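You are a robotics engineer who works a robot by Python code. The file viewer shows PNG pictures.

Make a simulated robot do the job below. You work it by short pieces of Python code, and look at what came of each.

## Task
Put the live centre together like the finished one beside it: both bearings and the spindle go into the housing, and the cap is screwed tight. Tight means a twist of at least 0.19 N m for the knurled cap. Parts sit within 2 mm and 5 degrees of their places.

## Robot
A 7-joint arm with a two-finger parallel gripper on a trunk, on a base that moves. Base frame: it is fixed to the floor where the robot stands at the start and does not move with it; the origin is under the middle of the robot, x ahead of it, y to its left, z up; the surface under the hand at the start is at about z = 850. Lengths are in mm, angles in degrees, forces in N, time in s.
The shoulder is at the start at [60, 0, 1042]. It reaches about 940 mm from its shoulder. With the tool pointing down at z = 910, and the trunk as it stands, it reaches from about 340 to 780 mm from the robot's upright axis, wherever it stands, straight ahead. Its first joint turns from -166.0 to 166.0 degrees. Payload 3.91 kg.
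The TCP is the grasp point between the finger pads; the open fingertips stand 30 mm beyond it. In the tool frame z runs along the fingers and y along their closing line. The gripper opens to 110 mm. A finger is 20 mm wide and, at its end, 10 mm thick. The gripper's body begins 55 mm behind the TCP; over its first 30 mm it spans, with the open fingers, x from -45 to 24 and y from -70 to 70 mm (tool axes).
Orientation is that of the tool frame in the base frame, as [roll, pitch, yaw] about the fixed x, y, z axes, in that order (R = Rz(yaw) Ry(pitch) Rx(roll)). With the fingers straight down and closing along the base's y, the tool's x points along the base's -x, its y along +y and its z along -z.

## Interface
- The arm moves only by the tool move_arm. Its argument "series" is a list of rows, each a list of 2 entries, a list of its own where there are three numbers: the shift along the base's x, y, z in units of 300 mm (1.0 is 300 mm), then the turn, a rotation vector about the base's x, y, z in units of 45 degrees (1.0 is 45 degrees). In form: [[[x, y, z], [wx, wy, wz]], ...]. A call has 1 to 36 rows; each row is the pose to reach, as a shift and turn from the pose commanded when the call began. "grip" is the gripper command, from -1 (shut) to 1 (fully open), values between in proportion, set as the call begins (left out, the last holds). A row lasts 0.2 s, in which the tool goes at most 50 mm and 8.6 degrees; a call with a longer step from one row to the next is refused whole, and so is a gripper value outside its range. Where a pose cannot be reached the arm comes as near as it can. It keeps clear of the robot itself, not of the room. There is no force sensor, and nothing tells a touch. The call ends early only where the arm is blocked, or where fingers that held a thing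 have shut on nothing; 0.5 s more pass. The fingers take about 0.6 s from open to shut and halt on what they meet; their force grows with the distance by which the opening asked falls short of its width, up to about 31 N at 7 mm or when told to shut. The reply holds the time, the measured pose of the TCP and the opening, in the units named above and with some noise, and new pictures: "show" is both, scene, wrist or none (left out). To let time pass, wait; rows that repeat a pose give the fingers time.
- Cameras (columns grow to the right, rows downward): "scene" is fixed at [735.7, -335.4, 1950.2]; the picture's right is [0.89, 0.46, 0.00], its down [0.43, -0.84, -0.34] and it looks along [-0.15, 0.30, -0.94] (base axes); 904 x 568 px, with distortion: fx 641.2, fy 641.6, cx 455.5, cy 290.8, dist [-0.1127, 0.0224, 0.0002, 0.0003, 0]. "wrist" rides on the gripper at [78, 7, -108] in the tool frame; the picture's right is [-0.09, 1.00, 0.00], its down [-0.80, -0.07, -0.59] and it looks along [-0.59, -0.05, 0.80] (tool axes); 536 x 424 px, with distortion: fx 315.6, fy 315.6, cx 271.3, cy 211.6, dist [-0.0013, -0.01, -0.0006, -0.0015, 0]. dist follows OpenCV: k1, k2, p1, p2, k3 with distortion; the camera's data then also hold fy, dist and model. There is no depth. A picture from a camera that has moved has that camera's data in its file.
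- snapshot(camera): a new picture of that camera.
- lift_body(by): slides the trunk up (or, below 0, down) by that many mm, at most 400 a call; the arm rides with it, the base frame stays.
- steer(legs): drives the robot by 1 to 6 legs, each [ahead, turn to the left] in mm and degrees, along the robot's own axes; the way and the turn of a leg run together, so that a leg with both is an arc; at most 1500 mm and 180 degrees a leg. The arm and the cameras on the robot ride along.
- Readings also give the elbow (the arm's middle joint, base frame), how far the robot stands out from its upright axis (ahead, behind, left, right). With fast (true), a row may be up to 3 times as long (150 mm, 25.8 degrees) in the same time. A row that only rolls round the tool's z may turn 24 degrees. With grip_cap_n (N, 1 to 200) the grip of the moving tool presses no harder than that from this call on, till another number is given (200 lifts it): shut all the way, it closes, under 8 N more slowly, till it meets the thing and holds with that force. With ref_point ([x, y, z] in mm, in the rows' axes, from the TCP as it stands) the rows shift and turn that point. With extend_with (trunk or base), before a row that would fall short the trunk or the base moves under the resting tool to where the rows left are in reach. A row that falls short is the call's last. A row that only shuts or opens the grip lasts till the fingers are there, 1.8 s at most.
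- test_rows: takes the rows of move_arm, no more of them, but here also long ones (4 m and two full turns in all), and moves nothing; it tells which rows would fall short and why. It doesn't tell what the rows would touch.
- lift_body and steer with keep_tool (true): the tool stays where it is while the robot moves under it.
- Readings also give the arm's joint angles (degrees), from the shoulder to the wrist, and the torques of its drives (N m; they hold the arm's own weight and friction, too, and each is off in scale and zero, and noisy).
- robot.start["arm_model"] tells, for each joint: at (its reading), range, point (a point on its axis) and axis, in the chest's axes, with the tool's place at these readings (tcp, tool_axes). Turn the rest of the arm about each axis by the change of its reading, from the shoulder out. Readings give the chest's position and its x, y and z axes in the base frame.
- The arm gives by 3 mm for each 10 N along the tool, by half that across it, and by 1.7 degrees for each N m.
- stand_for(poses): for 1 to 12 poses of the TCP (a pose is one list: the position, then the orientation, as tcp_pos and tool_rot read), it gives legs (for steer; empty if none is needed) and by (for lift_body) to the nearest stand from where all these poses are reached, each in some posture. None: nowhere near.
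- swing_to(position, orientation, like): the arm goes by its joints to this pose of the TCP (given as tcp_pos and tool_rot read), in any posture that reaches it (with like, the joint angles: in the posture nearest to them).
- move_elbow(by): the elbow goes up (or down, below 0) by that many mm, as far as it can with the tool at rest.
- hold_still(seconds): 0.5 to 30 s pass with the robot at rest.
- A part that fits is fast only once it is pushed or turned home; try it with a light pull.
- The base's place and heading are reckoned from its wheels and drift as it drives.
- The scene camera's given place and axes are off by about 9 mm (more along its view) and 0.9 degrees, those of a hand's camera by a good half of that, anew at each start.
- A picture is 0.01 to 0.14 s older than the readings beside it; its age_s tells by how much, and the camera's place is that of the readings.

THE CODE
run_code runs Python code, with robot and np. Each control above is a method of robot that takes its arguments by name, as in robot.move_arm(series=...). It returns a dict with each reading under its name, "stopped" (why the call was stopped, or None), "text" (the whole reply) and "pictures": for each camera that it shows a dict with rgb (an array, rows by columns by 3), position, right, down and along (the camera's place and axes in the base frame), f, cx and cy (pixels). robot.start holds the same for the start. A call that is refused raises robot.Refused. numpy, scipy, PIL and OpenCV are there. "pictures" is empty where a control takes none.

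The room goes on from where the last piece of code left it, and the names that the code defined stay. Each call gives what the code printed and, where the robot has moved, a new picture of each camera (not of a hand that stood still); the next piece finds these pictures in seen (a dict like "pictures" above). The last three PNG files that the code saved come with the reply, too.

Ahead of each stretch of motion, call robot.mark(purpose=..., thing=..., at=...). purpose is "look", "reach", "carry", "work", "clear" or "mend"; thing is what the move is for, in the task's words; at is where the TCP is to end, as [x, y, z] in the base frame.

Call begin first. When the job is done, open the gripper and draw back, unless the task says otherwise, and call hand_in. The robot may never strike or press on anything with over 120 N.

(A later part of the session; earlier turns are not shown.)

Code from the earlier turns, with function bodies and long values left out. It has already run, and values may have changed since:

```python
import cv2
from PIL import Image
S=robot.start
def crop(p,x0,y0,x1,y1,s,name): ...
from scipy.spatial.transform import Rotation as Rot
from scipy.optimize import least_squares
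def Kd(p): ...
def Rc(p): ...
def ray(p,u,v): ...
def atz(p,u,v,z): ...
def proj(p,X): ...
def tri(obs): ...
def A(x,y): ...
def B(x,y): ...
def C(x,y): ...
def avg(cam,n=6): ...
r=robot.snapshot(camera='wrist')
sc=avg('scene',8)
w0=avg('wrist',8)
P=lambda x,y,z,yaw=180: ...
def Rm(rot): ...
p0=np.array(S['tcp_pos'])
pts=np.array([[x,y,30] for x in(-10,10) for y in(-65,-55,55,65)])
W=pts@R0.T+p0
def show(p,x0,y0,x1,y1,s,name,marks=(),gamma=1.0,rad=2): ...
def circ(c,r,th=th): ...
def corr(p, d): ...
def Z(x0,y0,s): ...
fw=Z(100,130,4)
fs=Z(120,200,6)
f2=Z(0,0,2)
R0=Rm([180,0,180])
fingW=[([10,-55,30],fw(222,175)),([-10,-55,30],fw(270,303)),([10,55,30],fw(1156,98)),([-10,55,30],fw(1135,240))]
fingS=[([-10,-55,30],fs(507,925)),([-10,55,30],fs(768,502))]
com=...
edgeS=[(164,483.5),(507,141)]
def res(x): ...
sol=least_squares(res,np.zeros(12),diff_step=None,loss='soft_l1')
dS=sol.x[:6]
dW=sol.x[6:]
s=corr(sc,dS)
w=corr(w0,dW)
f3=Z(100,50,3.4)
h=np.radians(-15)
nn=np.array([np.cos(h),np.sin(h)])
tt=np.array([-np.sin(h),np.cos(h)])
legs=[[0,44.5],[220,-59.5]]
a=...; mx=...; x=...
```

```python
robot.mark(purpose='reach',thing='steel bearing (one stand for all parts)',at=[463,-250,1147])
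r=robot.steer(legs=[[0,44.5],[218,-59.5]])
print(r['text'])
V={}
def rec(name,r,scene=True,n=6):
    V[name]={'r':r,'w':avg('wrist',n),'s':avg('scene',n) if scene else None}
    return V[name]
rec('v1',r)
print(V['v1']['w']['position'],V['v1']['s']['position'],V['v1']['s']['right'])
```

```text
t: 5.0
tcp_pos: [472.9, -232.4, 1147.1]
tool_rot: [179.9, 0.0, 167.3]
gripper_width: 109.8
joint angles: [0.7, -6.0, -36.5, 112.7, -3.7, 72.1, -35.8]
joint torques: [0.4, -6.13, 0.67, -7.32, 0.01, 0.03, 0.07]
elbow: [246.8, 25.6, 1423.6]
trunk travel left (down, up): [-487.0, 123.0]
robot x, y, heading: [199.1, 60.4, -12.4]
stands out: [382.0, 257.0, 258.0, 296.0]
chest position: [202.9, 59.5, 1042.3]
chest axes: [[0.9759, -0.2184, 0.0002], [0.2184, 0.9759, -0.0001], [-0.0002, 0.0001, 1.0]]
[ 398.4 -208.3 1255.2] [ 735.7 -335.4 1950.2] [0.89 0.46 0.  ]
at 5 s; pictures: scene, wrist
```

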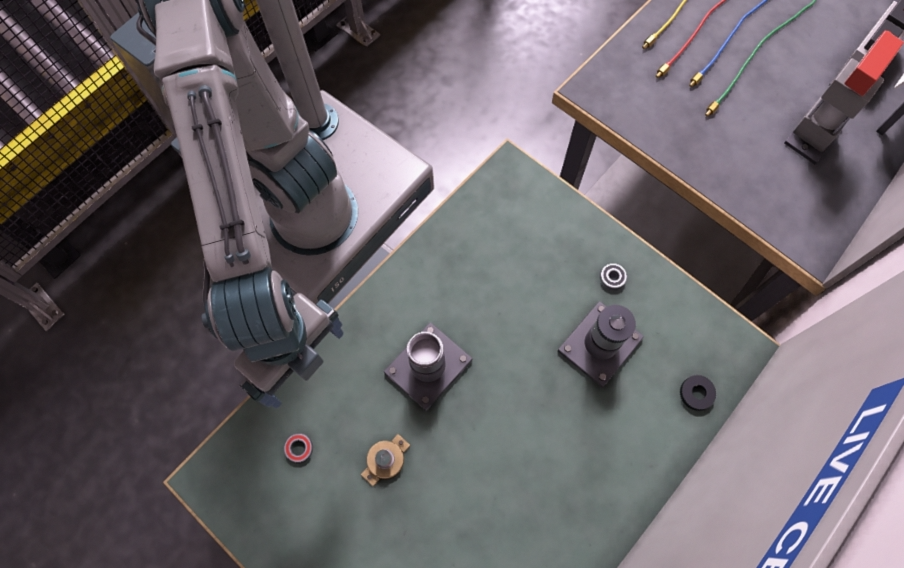

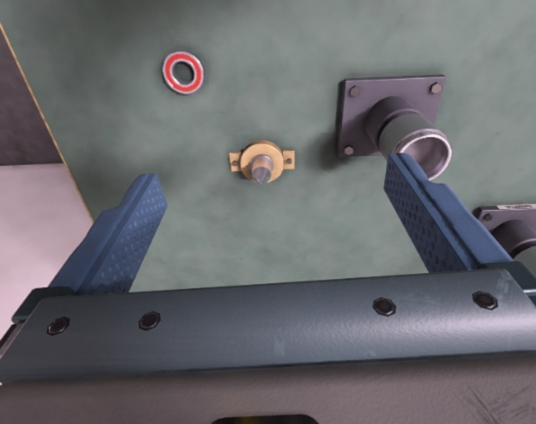

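```python
w1=corr(V['v1']['w'],dW)
print(atz(w1,183,73,862),atz(w1,354.5,92,866),atz(w1,349,151,866),atz(w1,436,88.5,866),atz(w1,422,155,968))
def Rh(head,tilt=0):
    # head: heading of the tool's -x; tilt>0: fingers point forward along the heading
    return Rot.from_euler('z',head,degrees=True).as_matrix()@Rot.from_euler('y',-tilt,degrees=True).as_matrix()@Rm([180,0,180])
cmd={'p':np.array(r['tcp_pos'],float),'R':Rh(-12.65)}
def mkrows(poses):
    return [[((np.array(p)-cmd['p'])/300).tolist(),(Rot.from_matrix(R@cmd['R'].T).as_rotvec(degrees=True)/45).tolist()] for p,R in poses]
def plan(wps,step=40,astep=7.5):
    poses=[];p0_,R0_=cmd['p'],cmd['R']
    for wp in wps:
        p=np.array(wp[0],float);R=R0_ if wp[1] is None else wp[1];st=wp[2] if len(wp)>2 else step
        rv=Rot.from_matrix(R@R0_.T).as_rotvec()
        n=max(1,int(np.ceil(np.linalg.norm(p-p0_)/st)),int(np.ceil(np.degrees(np.linalg.norm(rv))/astep)))
        for i in range(1,n+1): poses.append((p0_+(p-p0_)*i/n,Rot.from_rotvec(rv*i/n).as_matrix()@R0_))
        p0_,R0_=p,R
    return poses
LOG=[]
def run(poses,**kw):
    r=robot.move_arm(series=mkrows(poses),**kw)
    if r['stopped'] is None: cmd['p'],cmd['R']=np.array(poses[-1][0],float),poses[-1][1]
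    else:
        print('STOPPED',r['text']); cmd['p'],cmd['R']=np.array(r['tcp_pos'],float),Rm(r['tool_rot'])
    r['cmd']=(cmd['p'].copy(),cmd['R'].copy());LOG.append(r)
    print('t',r['t'],'cmd',cmd['p'],'tcp',r['tcp_pos'],r['tool_rot'],'w',r['gripper_width'],'\n  q',r['joint angles'],'\n  tau',r['joint torques'],'trunk',r['trunk travel left (down, up)'])
    return r
def go(wps,step=40,astep=7.5,**kw): return run(plan(wps,step,astep),**kw)
def G(wd): return wd/55-1
robot.mark(purpose='reach',thing='steel bearing',at=[800,184,883])
r=go([([572,-110,1045],Rh(-15))])
rec('v2',r)
show(V['v2']['w'],150,30,400,270,4,'a.png')
```

```text
[ 450.3  -332.49  862.  ] [ 530.1  -148.21  866.  ] [ 603.79 -166.96  866.  ] [555.08 -55.97 866.  ] [ 574.72 -110.49  968.  ]
t 6.4 cmd [ 572. -110. 1045.] tcp [572.8, -107.3, 1044.3] [-179.9, 0.0, 165.2] w 109.8 
  q [-9.0, 0.7, -22.8, 125.1, 0.1, 54.3, -11.6] 
  tau [0.79, -8.44, -0.3, -6.74, 0.19, -0.01, 0.02] trunk [-487.0, 123.0]
at 6 s; pictures: scene, wrist, a.png
```

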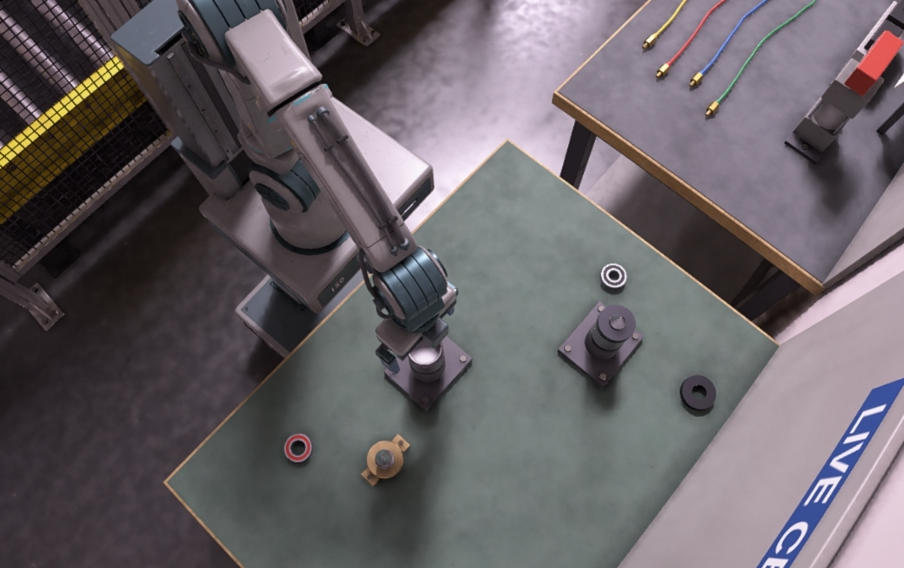

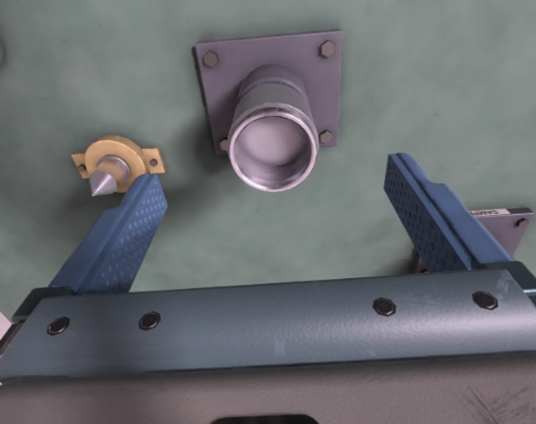

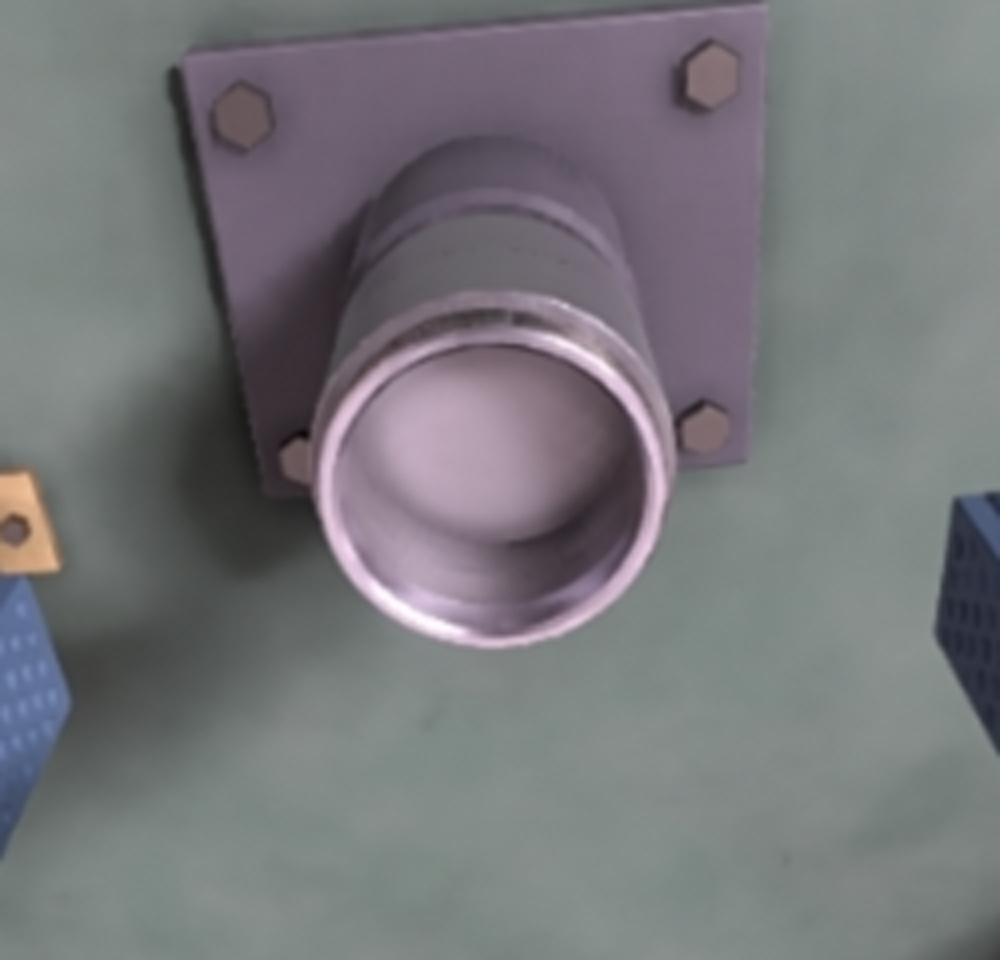

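```python
from scipy.ndimage import map_coordinates,gaussian_filter1d
show(V['v2']['w'],218,95,330,200,9,'a.png',gamma=1.3)
show(V['v1']['w'],330,65,460,190,8,'b.png')
ims=[]
for p,(x0,y0) in ((w0,(212,195)),(V['v1']['w'],(222,122)),(V['v2']['w'],(76,125))):
    ims.append(cv2.resize(np.ascontiguousarray(p['rgb'][y0:y0+80,x0:x0+84]),None,fx=7,fy=7,interpolation=cv2.INTER_CUBIC))
Image.fromarray(np.hstack(ims)).save('c.png')
for k in ('v1','v2'):
    rr=V[k]['r'];p=V[k]['w'];R=Rm(rr['tool_rot'])
    print(R.T@(p['position']-rr['tcp_pos']),np.round(Rc(p)@R,4).tolist(),rr['robot x, y, heading'],rr['chest position'],rr['chest axes'][0])
print(seen['wrist']['position'],V['v2']['w']['position'])
```

```text
[  77.98    7.32 -108.09] [[-0.0866, 0.9962, 0.0026], [-0.8009, -0.0681, -0.595], [-0.5926, -0.0535, 0.8038]] [199.1, 60.4, -12.4] [202.9, 59.5, 1042.3] [0.9759, -0.2184, 0.0002]
[  76.31    7.16 -107.61] [[-0.0876, 0.9961, 0.0011], [-0.8013, -0.0698, -0.5941], [-0.5917, -0.0529, 0.8044]] [199.1, 60.4, -12.4] [202.7, 59.4, 1042.3] [0.9759, -0.2183, 0.0004]
[ 500.9  -80.7 1151.9] [ 500.9  -80.7 1151.9]
at 6 s; pictures: a.png, b.png, c.png
```

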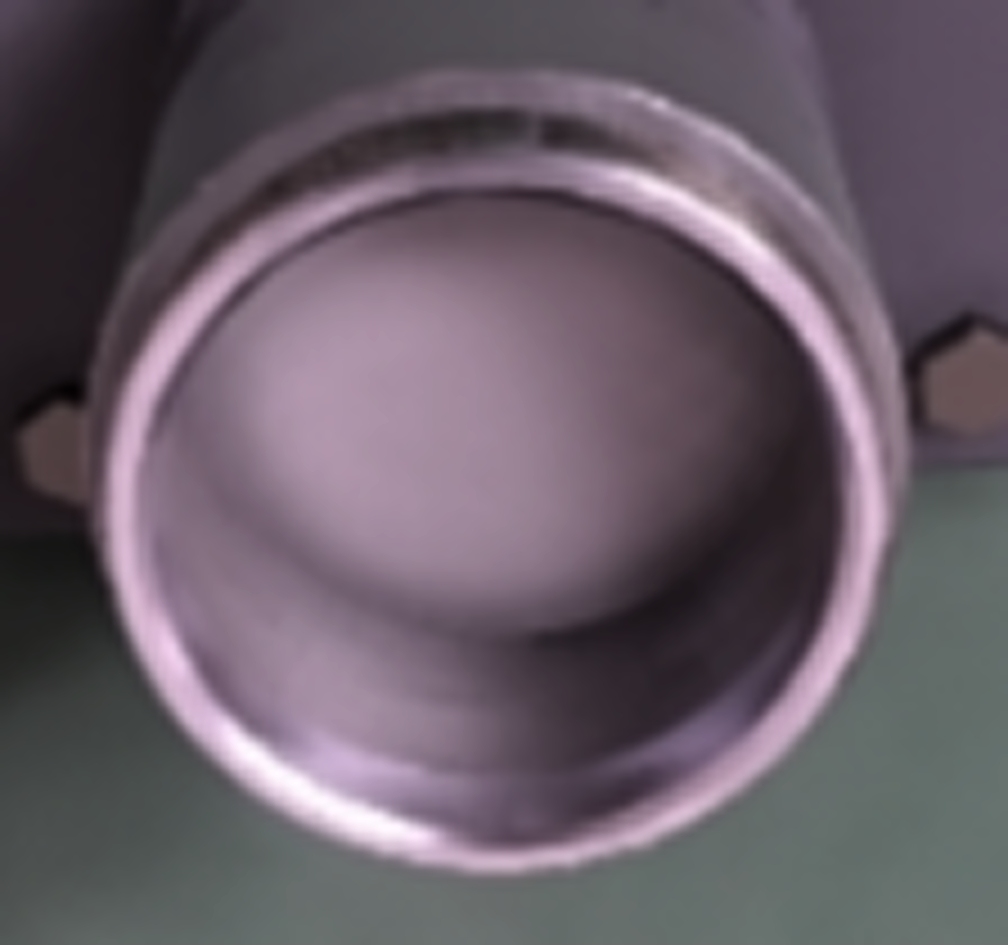

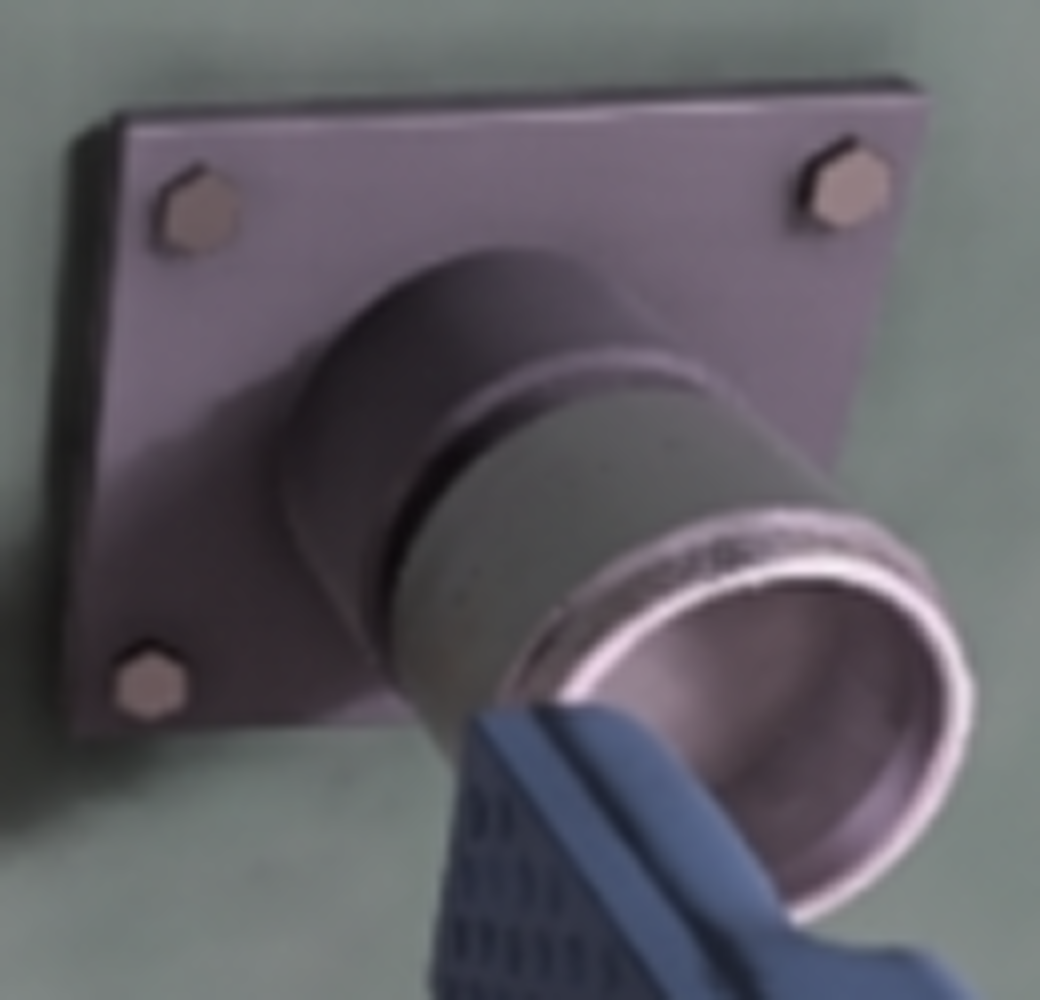

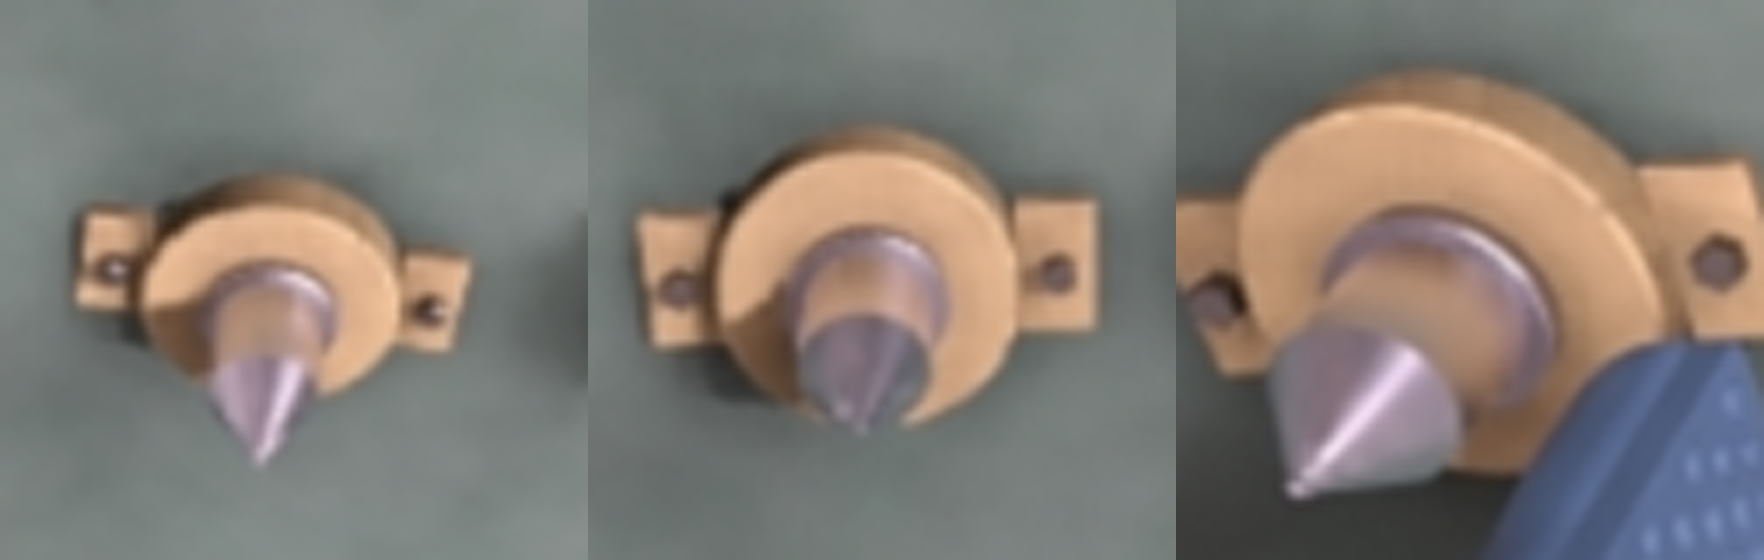

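```python
w1=corr(V['v1']['w'],dW);w2=corr(V['v2']['w'],dW)
a1=Z(330,65,8);a2=Z(150,30,4);b2=Z(218,95,9)
c1=lambda x,y:Z(222,122,7)(x-588,y); c2=lambda x,y:Z(76,125,7)(x-1176,y); c0=Z(212,195,7)
PT={'b1':{'v1':a1(200,213),'v2':a2(243,117)},'b2':{'v1':a1(151,684)},'b3':{'v1':a1(848,187),'v2':a2(712,75)},'b4':{'v2':a2(704,430)},
    'h1':{'v1':c1(679,288),'v2':c2(1214,302)},'h2':{'v1':c1(1057,274),'v2':c2(1720,263)},'tip':{'v1':c1(860,432),'v2':c2(1296,492)}}
for k,o in PT.items():
    if len(o)>1:print(k,tri([(corr(V[v]['w'],dW),*uv) for v,uv in o.items()]))
def edges(p,c,r,pol,win=2.5,n=90,ch=None,arc=None,Rp=None,minmag=2):
    # pol=+1: brighter outside, -1: darker outside, 0: either
    im=p['rgb'].astype(float); g=im@np.array(ch if ch is not None else [1/3]*3)
    t=np.linspace(0,2*np.pi,n,endpoint=False)
    Rp=np.eye(3) if Rp is None else Rp
    e=np.c_[np.cos(t),np.sin(t),0*t]@Rp.T
    P0=proj(p,c+r*e);cc=proj(p,c)[0]
    T=np.roll(P0,-1,0)-np.roll(P0,1,0);N=np.c_[T[:,1],-T[:,0]];N/=np.linalg.norm(N,axis=1)[:,None]
    N*=np.sign(np.sum(N*(P0-cc),1))[:,None]
    ss=np.arange(-win-1,win+1.01,.1);out=[]
    for q,nv in zip(P0,N):
        ang=np.degrees(np.arctan2(-(q[1]-cc[1]),q[0]-cc[0]))%360
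        if arc is not None and not any(((ang-a)%360)<=((b-a)%360) for a,b in arc):continue
        xy=q+ss[:,None]*nv
        if xy.min()<1 or xy[:,0].max()>g.shape[1]-2 or xy[:,1].max()>g.shape[0]-2:continue
        pr=map_coordinates(g,[xy[:,1],xy[:,0]],order=1)
        d=gaussian_filter1d(pr,5,order=1,mode='nearest')*10
        d=np.abs(d) if pol==0 else d*pol
        i=10+np.argmax(d[10:-10])
        if i in(10,len(ss)-11) or d[i]<minmag:continue
        out.append(xy[i])
    return np.array(out).reshape(-1,2)
def rays(p,uv):
    K,d=Kd(p);x=cv2.undistortPoints(np.array(uv,float).reshape(-1,1,2),K,d)[:,0]
    return np.c_[x,np.ones(len(x))]@Rc(p)
def cres(p,uv,c,r,nrm=np.array([0,0,1.])):
    d=rays(p,uv);o=np.array(p['position']);l=((c-o)@nrm)/(d@nrm);X=o+d*l[:,None]
    return (np.linalg.norm(X-c,axis=1)-r)*p['f']/l
def fitc(obs,c,r,fixz=False,fixr=False,fixxy=False,nrm=np.array([0,0,1.])):
    x0=np.r_[c,r].astype(float);fr=np.array([not fixxy,not fixxy,not fixz,not fixr])
    def f(y):
        x=x0.copy();x[fr]=y;return np.concatenate([cres(p,uv,x[:3],x[3],nrm) for p,uv in obs])
    so=least_squares(f,x0[fr],loss='soft_l1',f_scale=.3);x=x0.copy();x[fr]=so.x
    return x,round(float(np.sqrt(np.mean(so.fun**2))),2)
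o2=[b2(*q) for q in[(103,510),(500,155),(887,510),(505,874),(220,250),(780,245),(790,760),(220,760)]]
o1=[a1(*q) for q in[(560,690),(680,590),(820,553),(930,600),(974,700),(920,835),(800,922)]]
x,e=fitc([(w1,o1),(w2,o2)],[575,-110,968],27);print('rim outer',x,e)
i2=[b2(*q) for q in[(143,500),(500,188),(845,500),(505,848),(250,272),(750,272),(770,730),(245,735)]]
i1=[a1(*q) for q in[(590,695),(690,612),(820,578),(910,620),(945,700),(900,825),(795,903)]]
xi,e=fitc([(w1,i1),(w2,i2)],[575,-110,968],25);print('rim inner',xi,e)
fl,e=fitc([(w2,[b2(*q) for q in[(530,640),(680,590),(350,590),(230,500),(770,480)]]),(w1,[a1(*q) for q in[(800,715),(720,775),(835,640)]])],[x[0],x[1],930],23.5,fixxy=True);print('floor',fl,e)
li,e=fitc([(w2,[b2(*q) for q in[(520,778),(330,733),(720,690),(820,540),(170,530)]]),(w1,[a1(*q) for q in[(912,720),(850,820),(790,862)]])],[x[0],x[1],960],23.5,fixxy=True);print('lead',li,e)
print('holder',fitc([(w1,[c1(*q) for q in[(717,290),(870,150),(1018,285),(960,402),(770,397)]]),(w2,[c2(*q) for q in[(1240,230),(1390,101),(1560,172),(1660,310),(1460,472)]])],[589,-283,875],29))
print('collar',fitc([(w1,[c1(*q) for q in[(788,300),(868,227),(947,300),(922,247),(812,250)]]),(w2,[c2(*q) for q in[(1323,280),(1420,207),(1510,250),(1557,340),(1520,400)]])],[589,-283,875],15))
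print('cone base',fitc([(w1,[c1(*q) for q in[(797,370),(865,313),(932,370),(910,330),(818,330)]]),(w2,[c2(*q) for q in[(1270,375),(1345,325),(1430,365),(1462,430),(1440,470)]])],[589,-283,905],12))
print('red',fitc([(w1,edges(w1,np.array([450.3,-332.5,862]),23.5,-1,3))],[450,-332,862],23.5,fixz=True))
for nm,c,rr,pol in (('red',[446.2,-331.9,862],23.5,-1),('redin',[446.2,-331.9,862],12.5,1),('steel',[800.6,184.2,864],23.5,-1),('steelin',[800.6,184.2,864],8.5,1),('cap',[1011.6,49.6,866],31,0),('capin',[1011.6,49.6,866],13,0)):
    print(nm,fitc([(s,edges(s,np.array(c),rr,pol,1.5))],c,rr,fixz=True))
```

```text
b1 (array([ 532.27, -147.31,  859.31]), [array([-0.2,  0.7]), array([ 0.1, -1.1])])
b3 (array([558.  , -53.67, 858.22]), [array([-0.3,  0.5]), array([ 0.2, -0.8])])
h1 (array([ 580.3 , -321.27,  854.73]), [array([0. , 0.8]), array([-0.1, -1.1])])
h2 (array([ 601.48, -248.82,  851.76]), [array([-0. ,  0.6]), array([-0.1, -0.9])])
tip (array([ 591.54, -285.39,  908.99]), [array([0. , 0.5]), array([-0.1, -0.7])])
rim outer [ 582.65 -110.41  966.42   27.44] 0.87
rim inner [ 581.83 -110.32  967.46   24.4 ] 0.89
floor [ 582.65 -110.41  932.36   25.79] 0.9
lead [ 582.65 -110.41  957.97   24.12] 0.66
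holder (array([ 591.27, -285.19,  858.67,   29.93]), 0.84)
collar (array([ 591.11, -284.94,  863.12,   16.35]), 0.57)
cone base (array([ 591.53, -285.07,  888.79,   12.63]), 0.44)
red (array([ 450.01, -332.48,  862.  ,   23.04]), 0.3)
red (array([ 445.85, -331.79,  862.  ,   23.31]), 0.17)
redin (array([ 446.05, -331.88,  862.  ,   12.31]), 0.11)
steel (array([800.17, 184.65, 864.  ,  23.56]), 0.12)
steelin (array([800.26, 184.75, 864.  ,   9.61]), 0.1)
cap (array([1011.22,   50.09,  866.  ,   29.82]), 0.62)
capin (array([1011.85,   49.7 ,  866.  ,   12.6 ]), 0.22)
at 6 s; pictures: none, as the robot has not moved
```

```python
r=go([([705,75,1030],Rh(-32))],grip=G(72))
rec('v3',r)
show(V['v3']['w'],0,0,536,310,3,'a.png')
```

```text
t 8.0 cmd [ 705.   75. 1030.] tcp [705.6, 76.8, 1030.2] [-179.9, -0.1, 148.1] w 71.9 
  q [-25.3, 15.4, -10.5, 108.8, 3.3, 56.4, 32.7] 
  tau [0.4, -13.74, -0.25, -6.72, 0.18, 0.0, 0.0] trunk [-487.0, 123.0]
at 8 s; pictures: scene, wrist, a.png
```

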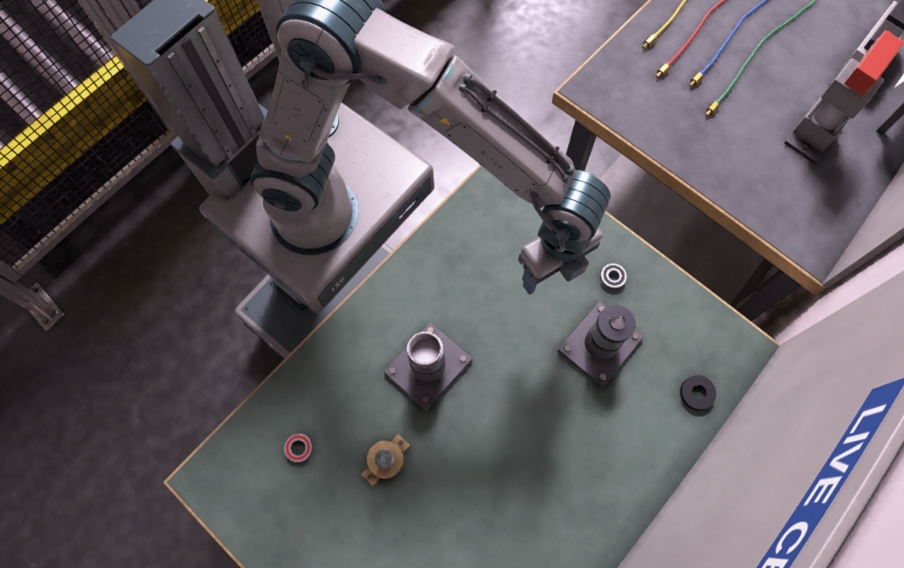

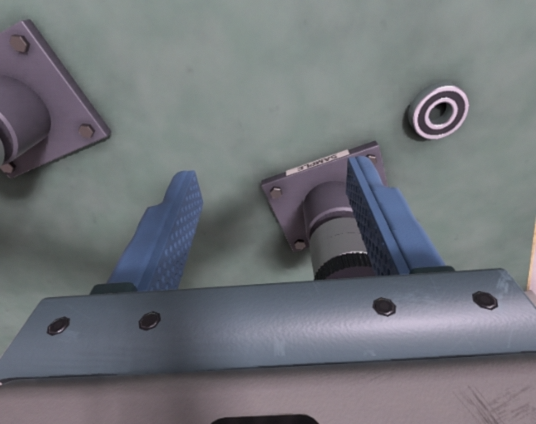

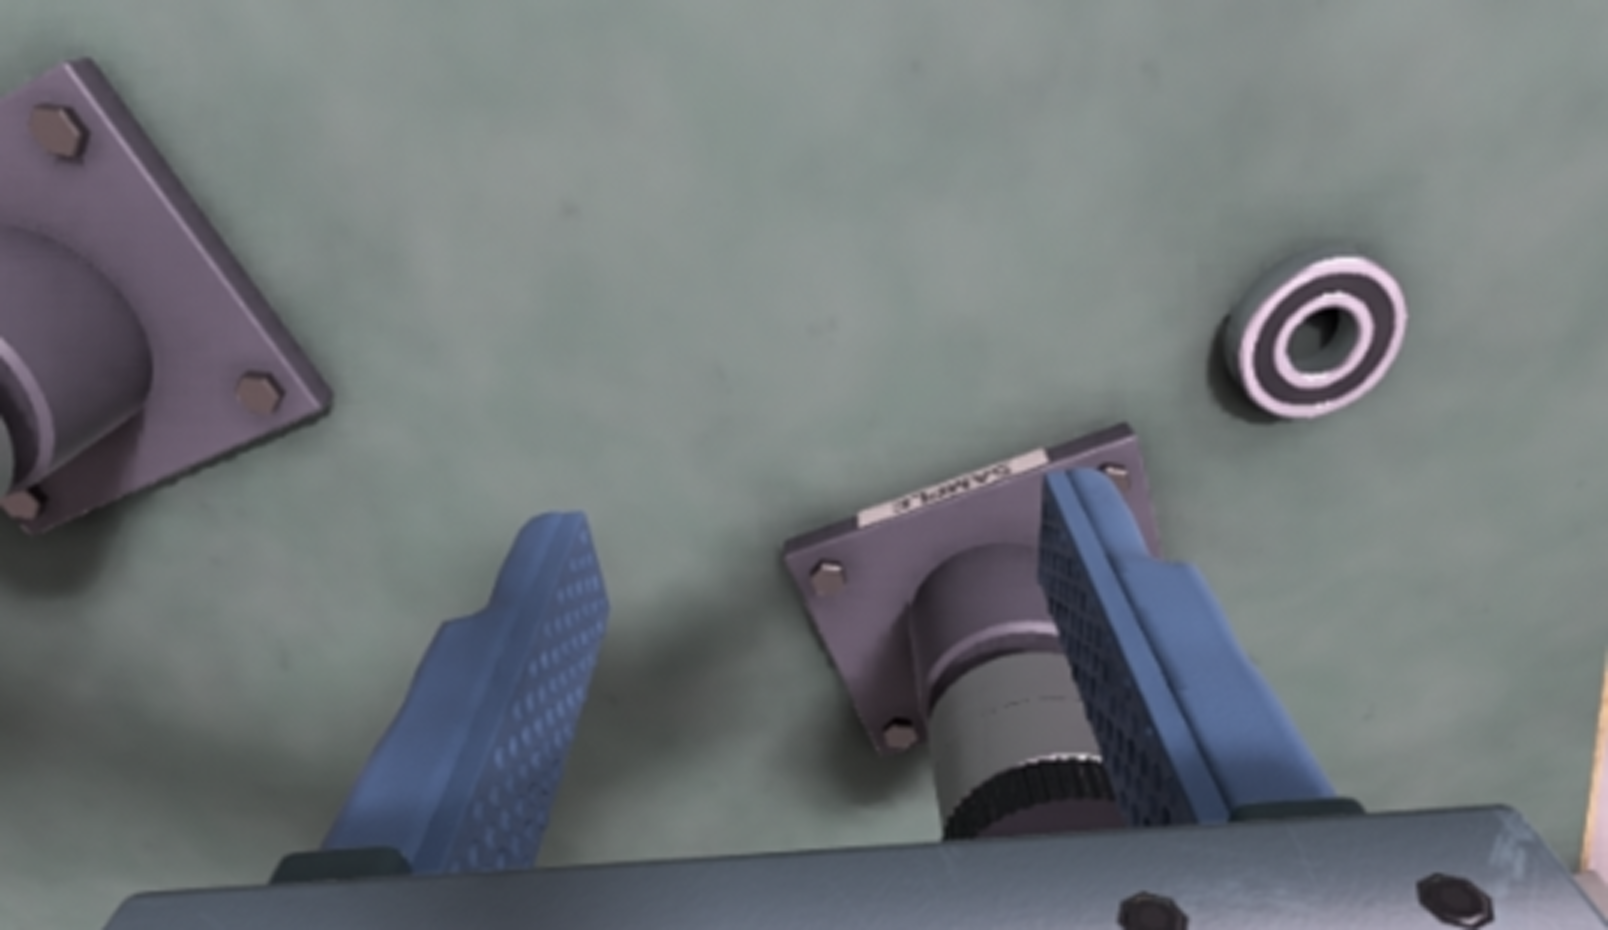

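```python
a3=Z(0,0,3);w3=corr(V['v3']['w'],dW)
print(atz(w3,*a3(1323,337),861))
r=go([([775,160,995],Rh(-45)),([803,185,935],Rh(-55))])
rec('v4',r)
show(V['v4']['w'],0,0,536,310,3,'a.png')
```

```text
[803.46 184.   861.  ]
t 9.5 cmd [803. 185. 935.] tcp [801.8, 182.7, 930.7] [-179.9, -0.1, 124.9] w 71.9 
  q [-35.7, 37.8, -13.1, 91.2, 10.2, 52.3, 61.6] 
  tau [-0.09, -20.45, -1.15, -6.44, 0.13, -0.02, 0.01] trunk [-487.0, 123.0]
at 9 s; pictures: scene, wrist, a.png
```

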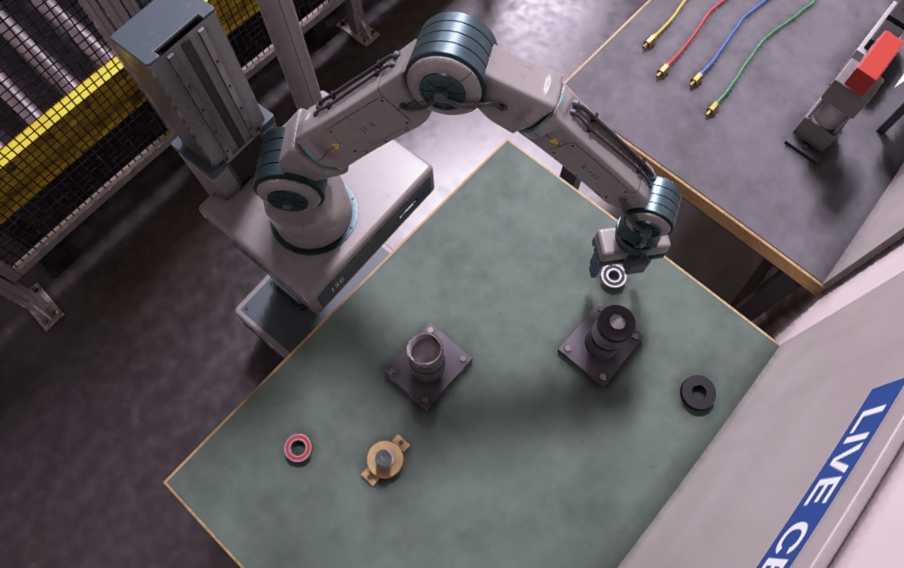

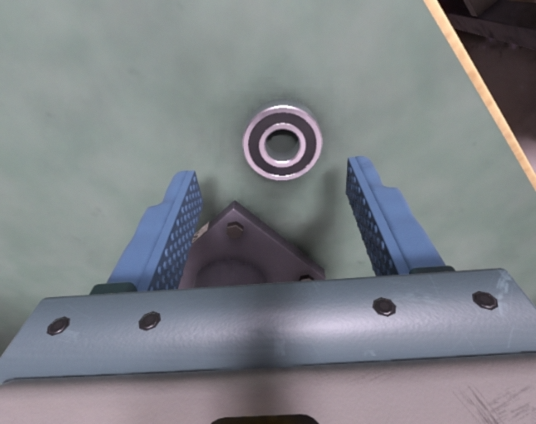

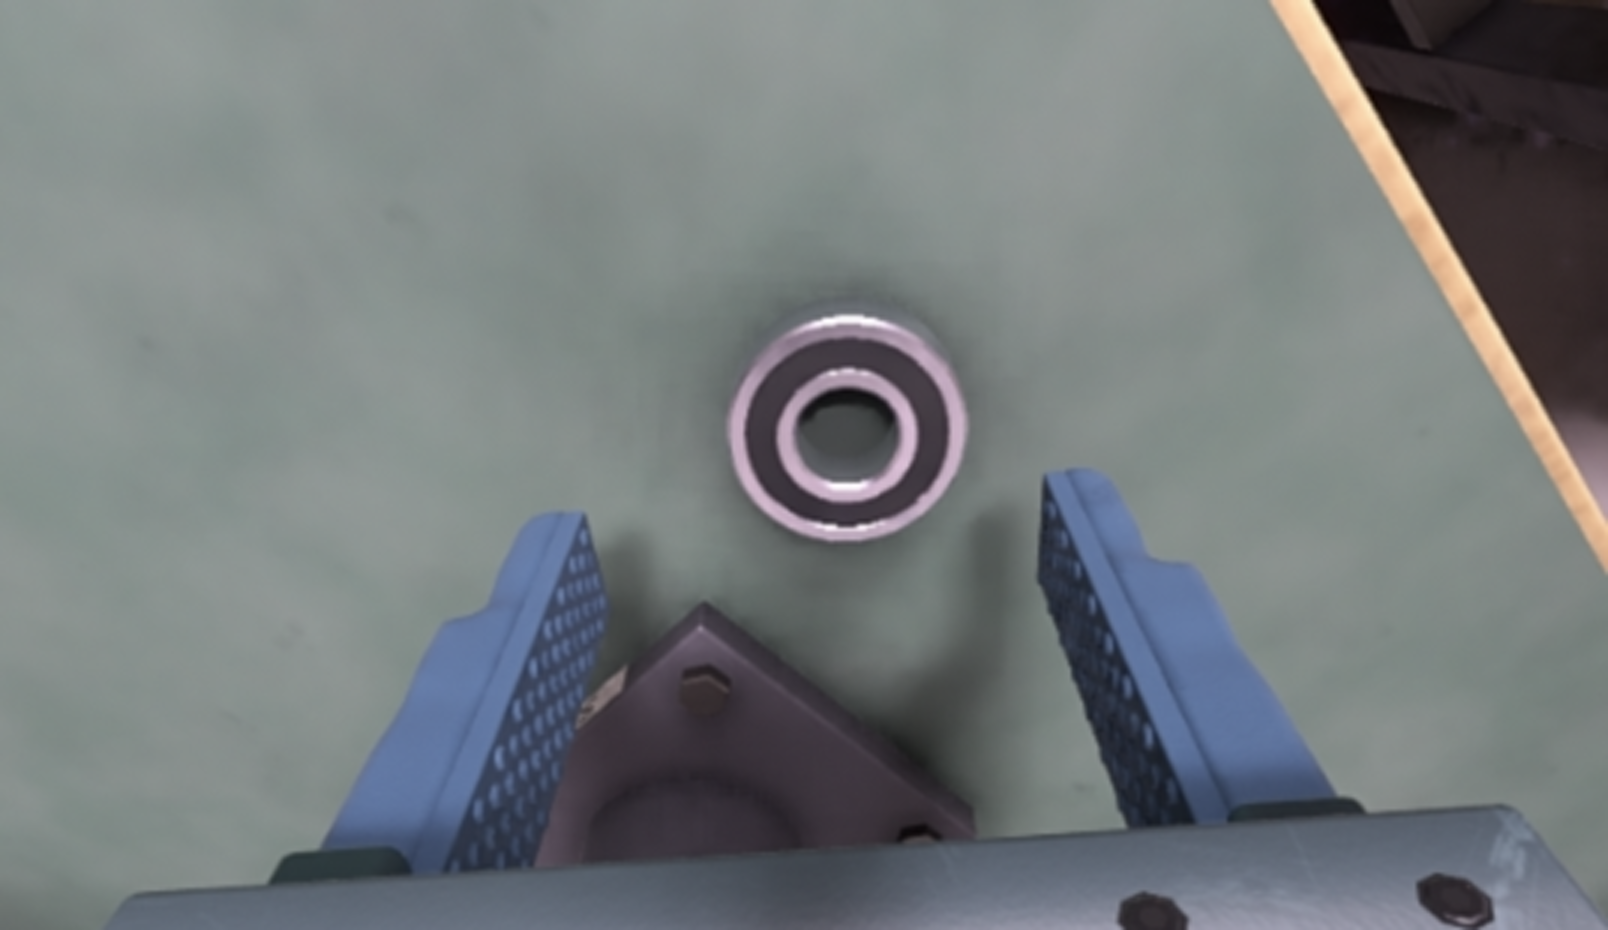

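```python
MR=np.array([[-0.0872,0.9962,0.0],[-0.8011,-0.0701,-0.5944],[-0.5921,-0.0518,0.8042]]);U,_,Vt=np.linalg.svd(MR);MR=U@Vt
MP=np.array([77.9,6.9,-108.2])
def toolpose(p):
    R=Rc(p).T@MR;U,_,Vt=np.linalg.svd(R);R=U@Vt
    return p['position']-R@MP,R
V['v0']={'w':w0,'s':sc,'r':S}
for k in sorted(V):
    t,R=toolpose(V[k]['w']);print(k,t,Rot.from_matrix(R).as_euler('xyz',degrees=True),V[k]['r']['tcp_pos'],V[k]['r'].get('cmd',[None])[0])
print(toolpose(seen['wrist'])[0])
V['v4']['w']=avg('wrist',8);print(toolpose(V['v4']['w'])[0])
def tiles(lst,wd,ht,sca,name,cols=4,gamma=.8):
    ims=[]
    for p,x0,y0 in lst:
        c=cv2.resize(np.ascontiguousarray(p['rgb'][y0:y0+ht,x0:x0+wd]),None,fx=sca,fy=sca,interpolation=cv2.INTER_CUBIC)
        ims.append((255*(c/255.)**gamma).astype(np.uint8))
    while len(ims)%cols:ims.append(ims[0]*0)
    Image.fromarray(np.vstack([np.hstack(ims[i:i+cols]) for i in range(0,len(ims),cols)])).save(name)
tiles([(V['v1']['w'],135,165),(w0,375,145),(V['v3']['w'],170,162),(V['v4']['w'],335,148)],40,55,10,'a.png')
show(V['v4']['w'],232,90,332,190,10,'b.png')
```

```text
v0 [ 328.9  -225.23 1147.9 ] [-179.99    0.    179.99] [329.3, -226.0, 1147.1] None
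v1 [ 472.92 -232.22 1147.04] [-179.95    0.03  167.33] [472.9, -232.4, 1147.1] None
v2 [ 574.32 -107.58 1043.69] [-179.84   -0.02  165.18] [572.8, -107.3, 1044.3] [ 572. -110. 1045.]
v3 [ 705.53   75.56 1029.88] [-179.82   -0.26  148.03] [705.6, 76.8, 1030.2] [ 705.   75. 1030.]
v4 [802.56 182.29 930.12] [-179.91    0.01  124.8 ] [801.8, 182.7, 930.7] [803. 185. 935.]
[802.56 182.29 930.12]
[802.56 182.29 930.12]
at 9 s; pictures: a.png, b.png
```

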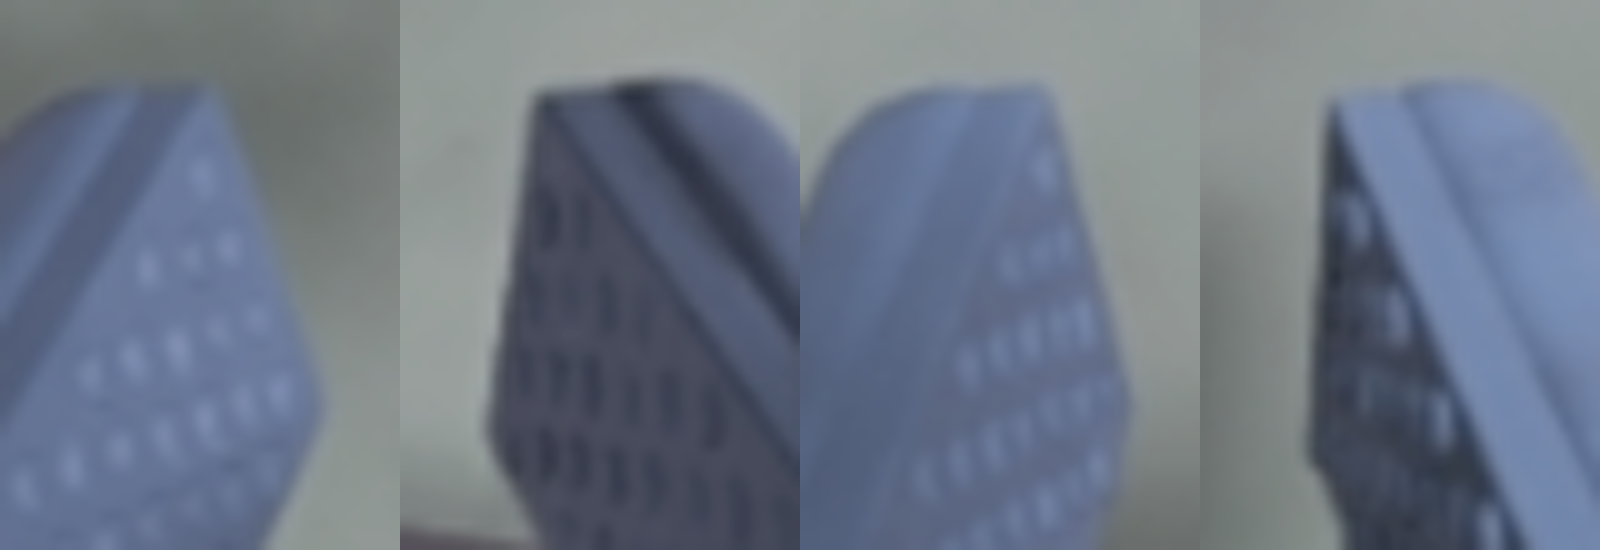

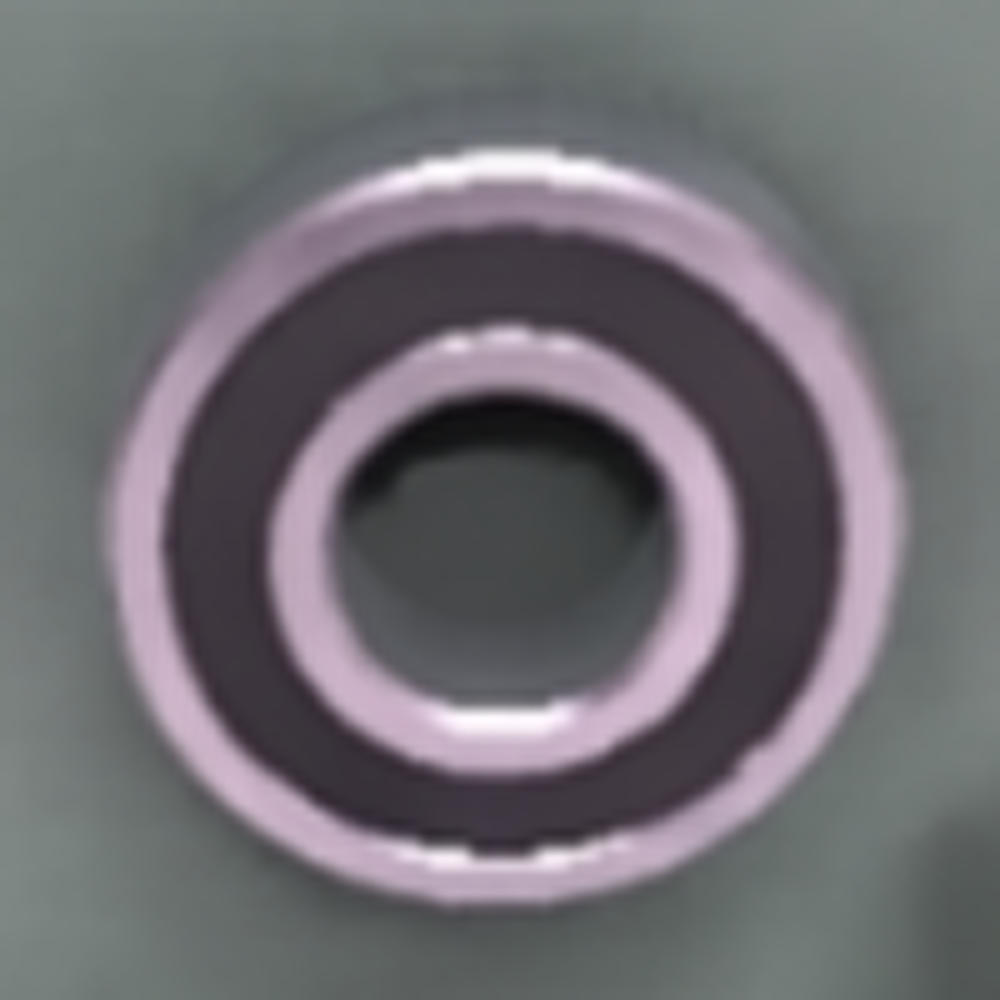

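```python
FING=[([10,-54.9],Z(135,165,10)(215,83)),([-10,-54.9],Z(135,165,10)(328,410)),
      ([10,54.9],Z(375,145,10)(135,94)),([-10,54.9],Z(375,145,10)(84,432)),
      ([10,-35.95],Z(170,162,10)(246,84)),([-10,-35.95],Z(170,162,10)(335,410)),
      ([10,35.95],Z(335,148,10)(129,99)),([-10,35.95],Z(335,148,10)(107,440))]
PT['b3']['v3']=a3(54,131);PT['b4']['v3']=a3(256,393);PT['b2']['v3']=a3(19,505)
PT['b1']['v0']=C(706,293);PT['b2']['v0']=C(651,444);PT['h1']['v0']=c0(110,270);PT['h2']['v0']=c0(428,312);PT['tip']['v0']=c0(259,465)
PT['b1']['s']=A(612,302);PT['b2']['s']=A(776,447);PT['b3']['s']=A(802,98);PT['b4']['s']=A(964,242);PT['h1']['s']=A(499,834);PT['h2']['s']=A(655,663)
PT['f1']={'v3':a3(826,580),'s':B(138,491)};PT['f2']={'v3':a3(899,736),'s':B(313,634)};PT['f3']={'v4':a3(703,695),'s':B(304,292),'v2':(521,223.5)}
CI={}
def addc(name,view,c,r,pol,win=2.5,**kw):
    p=cam(view); c=np.array(c,float)
    e=edges(p,c,r,pol,win,**kw);x,_=fitc([(p,e)],c,r,fixz=True)
    e=edges(p,x[:3],x[3],pol,1.2,**kw);x,er=fitc([(p,e)],x[:3],x[3],fixz=True)
    print(name,view,x,er,len(e))
    CI.setdefault(name,{'x':x,'o':{}})['o'][view]=e
    return x,e
DV={}
def cam(v,dW_=None,dS_=None,dv=None):
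    if v=='s':return corr(sc,dS if dS_ is None else dS_)
    p=dict(V[v]['w']);d=DV.get(v,np.zeros(6)) if dv is None else dv
    t,_=V[v].setdefault('tp',toolpose(p));Rr=Rot.from_rotvec(np.radians(d[:3])).as_matrix()
    p['position']=t+Rr@(p['position']-t)+d[3:]
    for k in('right','down','along'):p[k]=Rr@p[k]
    return corr(p,dW if dW_ is None else dW_)
c4=atz(cam('v4'),*Z(232,90,10)(505,555),860)
c3=atz(cam('v3'),*a3(1323,340),860)
for v,c in(('v3',c3),('v4',c4)):
    addc('st_o',v,c,20,1,2);addc('st_i',v,c,14,-1,2)
addc('red_o','v1',[450,-332.5,862],20.5,1,1.5,ch=[0,.5,.5])
addc('red_o','v0',[446.4,-332.2,863],20.5,1,1.5,ch=[0,.5,.5])
xr2,_=fitc([(w2,o2)],[575,-110,966],27,fixz=True);xr1,_=fitc([(w1,o1)],[575,-110,966],27,fixz=True)
_,e2=addc('rim_o','v2',xr2[:3],xr2[3],-1,1.5);_,e1=addc('rim_o','v1',xr1[:3],xr1[3],-1,1.5,arc=[(290,160)])
CEN={'st_o':{'s':proj(s,[800.2,184.7,864])[0]},'red_o':{'s':proj(s,[445.95,-331.85,862])[0]},'rim_o':{'s':Z(370,315,9)(495,300)}}
SAME={'st_i':'st_o'}
PX={}
def bundle(views,ztsig=1.5):
    global dW,dS,ZT
    pk=[k for k in PT if len(PT[k])>1];ck=list(CI)
    for k in pk:
        if k not in PX:PX[k]=tri([(cam(v),*uv) for v,uv in PT[k].items()])[0]
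    x0=np.r_[dW,dS,ZT,np.concatenate([DV.get(v,np.zeros(6)) for v in views]),np.concatenate([PX[k] for k in pk]),np.concatenate([CI[k]['x'] for k in ck])]
    def un(x):
        i=13;dv={};P={};Cc={}
        for v in views:dv[v]=x[i:i+6];i+=6
        for k in pk:P[k]=x[i:i+3];i+=3
        for k in ck:Cc[k]=x[i:i+4];i+=4
        return x[:6],x[6:12],x[12],dv,P,Cc
    tc=dict(w0);tc['position']=MP;tc['right'],tc['down'],tc['along']=MR
    def f(x,verbose=False):
        a,b,zt,dv,P,Cc=un(x);o={}
        cs={v:cam(v,a,b,dv[v]) for v in views};cs['s']=cam('s',a,b)
        o['prior']=np.r_[a[:3]/.35,a[3:]/[3,3,5],b[:3]/.6,b[3:]/[6,6,12],(zt-30)/ztsig]
        for v in views:o['dv'+v]=dv[v]/([.1,.1,.6,5,5,.5] if v=='v0' else [.1,.1,.1,.5,.5,.5])
        o['fing']=(proj(corr(tc,a),[[*X,zt] for X,uv in FING])-[uv for X,uv in FING]).ravel()/.6
        for k in pk:o[k]=np.concatenate([(proj(cs[v],P[k])[0]-uv)/.35 for v,uv in PT[k].items()])
        for k in ck:
            o[k]=np.concatenate([cres(cs[v],e,Cc[k][:3],Cc[k][3])/.2*np.sqrt(4/len(e)) for v,e in CI[k]['o'].items()])
            if k in SAME:o[k+'same']=(Cc[k][:3]-Cc[SAME[k]][:3])/.1
            for v,uv in CEN.get(k,{}).items():o[k+v]=(proj(cs[v],Cc[k][:3])[0]-uv)/.3
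        if verbose:print({k:round(float(np.sum(v**2)),1) for k,v in o.items()})
        return np.concatenate(list(o.values()))
    so=least_squares(f,x0,method='lm');f(so.x,True)
    sd=np.sqrt(np.diag(np.linalg.pinv(so.jac.T@so.jac)))
    dW,dS,ZT,dv,P,Cc=un(so.x);sa,sb,sz,_,sP,sC=un(sd)
    DV.update(dv);PX.update(P)
    print('dW',dW,sa,'\ndS',dS,'\nzt',ZT,sz)
    for v in views:print(v,dv[v])
    for k in pk:print(k,P[k],sP[k])
    for k in ck:CI[k]['x']=Cc[k];print(k,Cc[k],sC[k])
ZT=30.
bundle(['v0','v1','v2','v3','v4'])
```

```text
st_o v3 [805.39 183.77 860.    19.73] 0.19 90
st_i v3 [805.44 183.75 860.    13.81] 0.19 90
st_o v4 [807.02 185.03 860.    19.97] 0.23 90
st_i v4 [807.12 184.93 860.    13.85] 0.3 90
red_o v1 [ 449.94 -332.4   862.     20.24] 0.19 90
red_o v0 [ 447.02 -332.3   863.     19.97] 0.18 90
rim_o v2 [ 582.83 -110.95  966.     27.11] 0.37 89
rim_o v1 [ 581.92 -109.51  966.     27.13] 0.19 55
{'prior': 12.3, 'dvv0': 1.1, 'dvv1': 1.4, 'dvv2': 5.2, 'dvv3': 2.6, 'dvv4': 0.3, 'fing': 26.0, 'b1': 1.8, 'b2': 3.5, 'b3': 1.5, 'b4': 4.6, 'h1': 2.6, 'h2': 2.0, 'tip': 1.9, 'f1': 0.5, 'f2': 0.7, 'f3': 3.0, 'st_o': 11.5, 'st_os': 0.7, 'st_i': 12.0, 'st_isame': 0.2, 'red_o': 8.8, 'red_os': 0.1, 'rim_o': 19.3, 'rim_os': 1.0}
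dW [ 0.06  0.16  0.33 -0.88 -3.66  2.62] [0.16 0.11 0.09 0.35 0.93 1.16] 
dS [ 0.32  0.44  0.97  6.71 -8.8  17.89] 
zt 29.20987779544285 1.390822818456241
v0 [ 0.01  0.02 -0.38  3.31  0.72 -0.21]
v1 [-0.04 -0.05  0.01  0.43 -0.19 -0.15]
v2 [-0.02  0.12  0.04 -0.84 -0.1   0.41]
v3 [ 0.05 -0.1  -0.02  0.49  0.27  0.16]
v4 [ 0.    0.01 -0.03 -0.12 -0.08 -0.21]
b1 [ 531.   -145.65  864.22] [0.65 0.59 1.8 ]
b2 [ 604.36 -165.84  865.07] [0.67 0.63 1.67]
b3 [556.33 -53.06 864.54] [0.55 0.58 1.61]
b4 [629.19 -73.3  864.82] [0.58 0.58 1.63]
h1 [ 579.06 -319.32  857.09] [0.9  0.81 1.88]
h2 [ 599.71 -246.69  855.82] [0.84 0.69 1.84]
tip [ 589.95 -283.22  912.3 ] [0.83 0.75 1.8 ]
f1 [784.17  21.72 864.42] [0.69 0.65 1.82]
f2 [858.11   1.49 864.38] [0.8  0.71 1.82]
f3 [810.42 114.77 864.13] [0.56 0.64 1.67]
st_o [807.41 185.81 861.49  19.94] [0.56 0.49 1.7  0.1 ]
st_i [807.44 185.78 861.51  13.88] [0.56 0.48 1.7  0.08]
red_o [ 450.38 -331.7   859.91   20.29] [0.84 0.89 2.12 0.12]
rim_o [ 580.07 -109.51  971.52   26.63] [0.53 0.41 1.58 0.12]
at 9 s; pictures: none, as the robot has not moved
```

```python
tc=dict(w0);tc['position']=MP;tc['right'],tc['down'],tc['along']=MR
print(proj(corr(tc,dW),[[*X,ZT] for X,uv in FING])-[uv for X,uv in FING])
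def ff(x):
    pts=[[np.sign(X[0])*x[6],X[1]+np.sign(X[1])*x[7],30] for X,uv in FING]
    return np.r_[(proj(corr(tc,x[:6]),pts)-[uv for X,uv in FING]).ravel()/.4,(x[:3]-dW[:3])/.15]
so=least_squares(ff,np.r_[dW,10,0]);print(so.x,so.fun,np.sqrt(np.diag(np.linalg.inv(so.jac.T@so.jac))))
for d in (dW,so.x[:6]):
    p=corr(tc,d);p['rgb']=V['v4']['w']['rgb']
    print(fitc([(p,CI['st_o']['o']['v4'])],[0,0,68],19.94,fixr=True))
    x,_=fitc([(p,CI['st_o']['o']['v4'])],[0,0,68],19.94,fixr=True)
    e=edges(p,x[:3]+[0,0,1],23.5,-1,1.5,arc=[(170,10)]);print(fitc([(p,e)],x[:3]+[0,0,1],23.5,fixz=True,fixxy=True))
p=cam('v4');c=CI['st_o']['x'][:3]
show(p,232,90,332,190,10,'b.png',[proj(p,circ(c-[0,0,1],23.5)),proj(p,circ(c-[0,0,13],23.5)),proj(p,circ(c,19.94)),proj(p,circ(c-[0,0,13],10))])
```

```text
[[-0.39 -0.58]
 [ 0.22  0.64]
 [ 0.01 -1.04]
 [-0.03  1.61]
 [ 0.52 -0.92]
 [ 0.75  0.82]
 [-0.58 -1.11]
 [-0.43  0.8 ]]
[ 0.06  0.17  0.34 -0.91 -3.87  0.9   9.61  0.83] [-0.17  0.79 -0.21 -0.66 -0.43 -0.31  0.17  1.49  0.45  0.06 -0.08 -0.15
 -0.13 -0.61  0.43 -0.6  -0.05  0.05  0.09] [0.15 0.14 0.07 0.44 0.43 1.16 0.11 0.35]
(array([ 0.3 ,  6.23, 68.07, 19.94]), 0.25)
(array([ 0.3 ,  6.23, 69.07, 23.51]), 0.49)
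(array([ 1.46,  6.34, 66.79, 19.94]), 0.25)
(array([ 1.46,  6.34, 67.79, 23.51]), 0.49)
at 9 s; pictures: b.png
```

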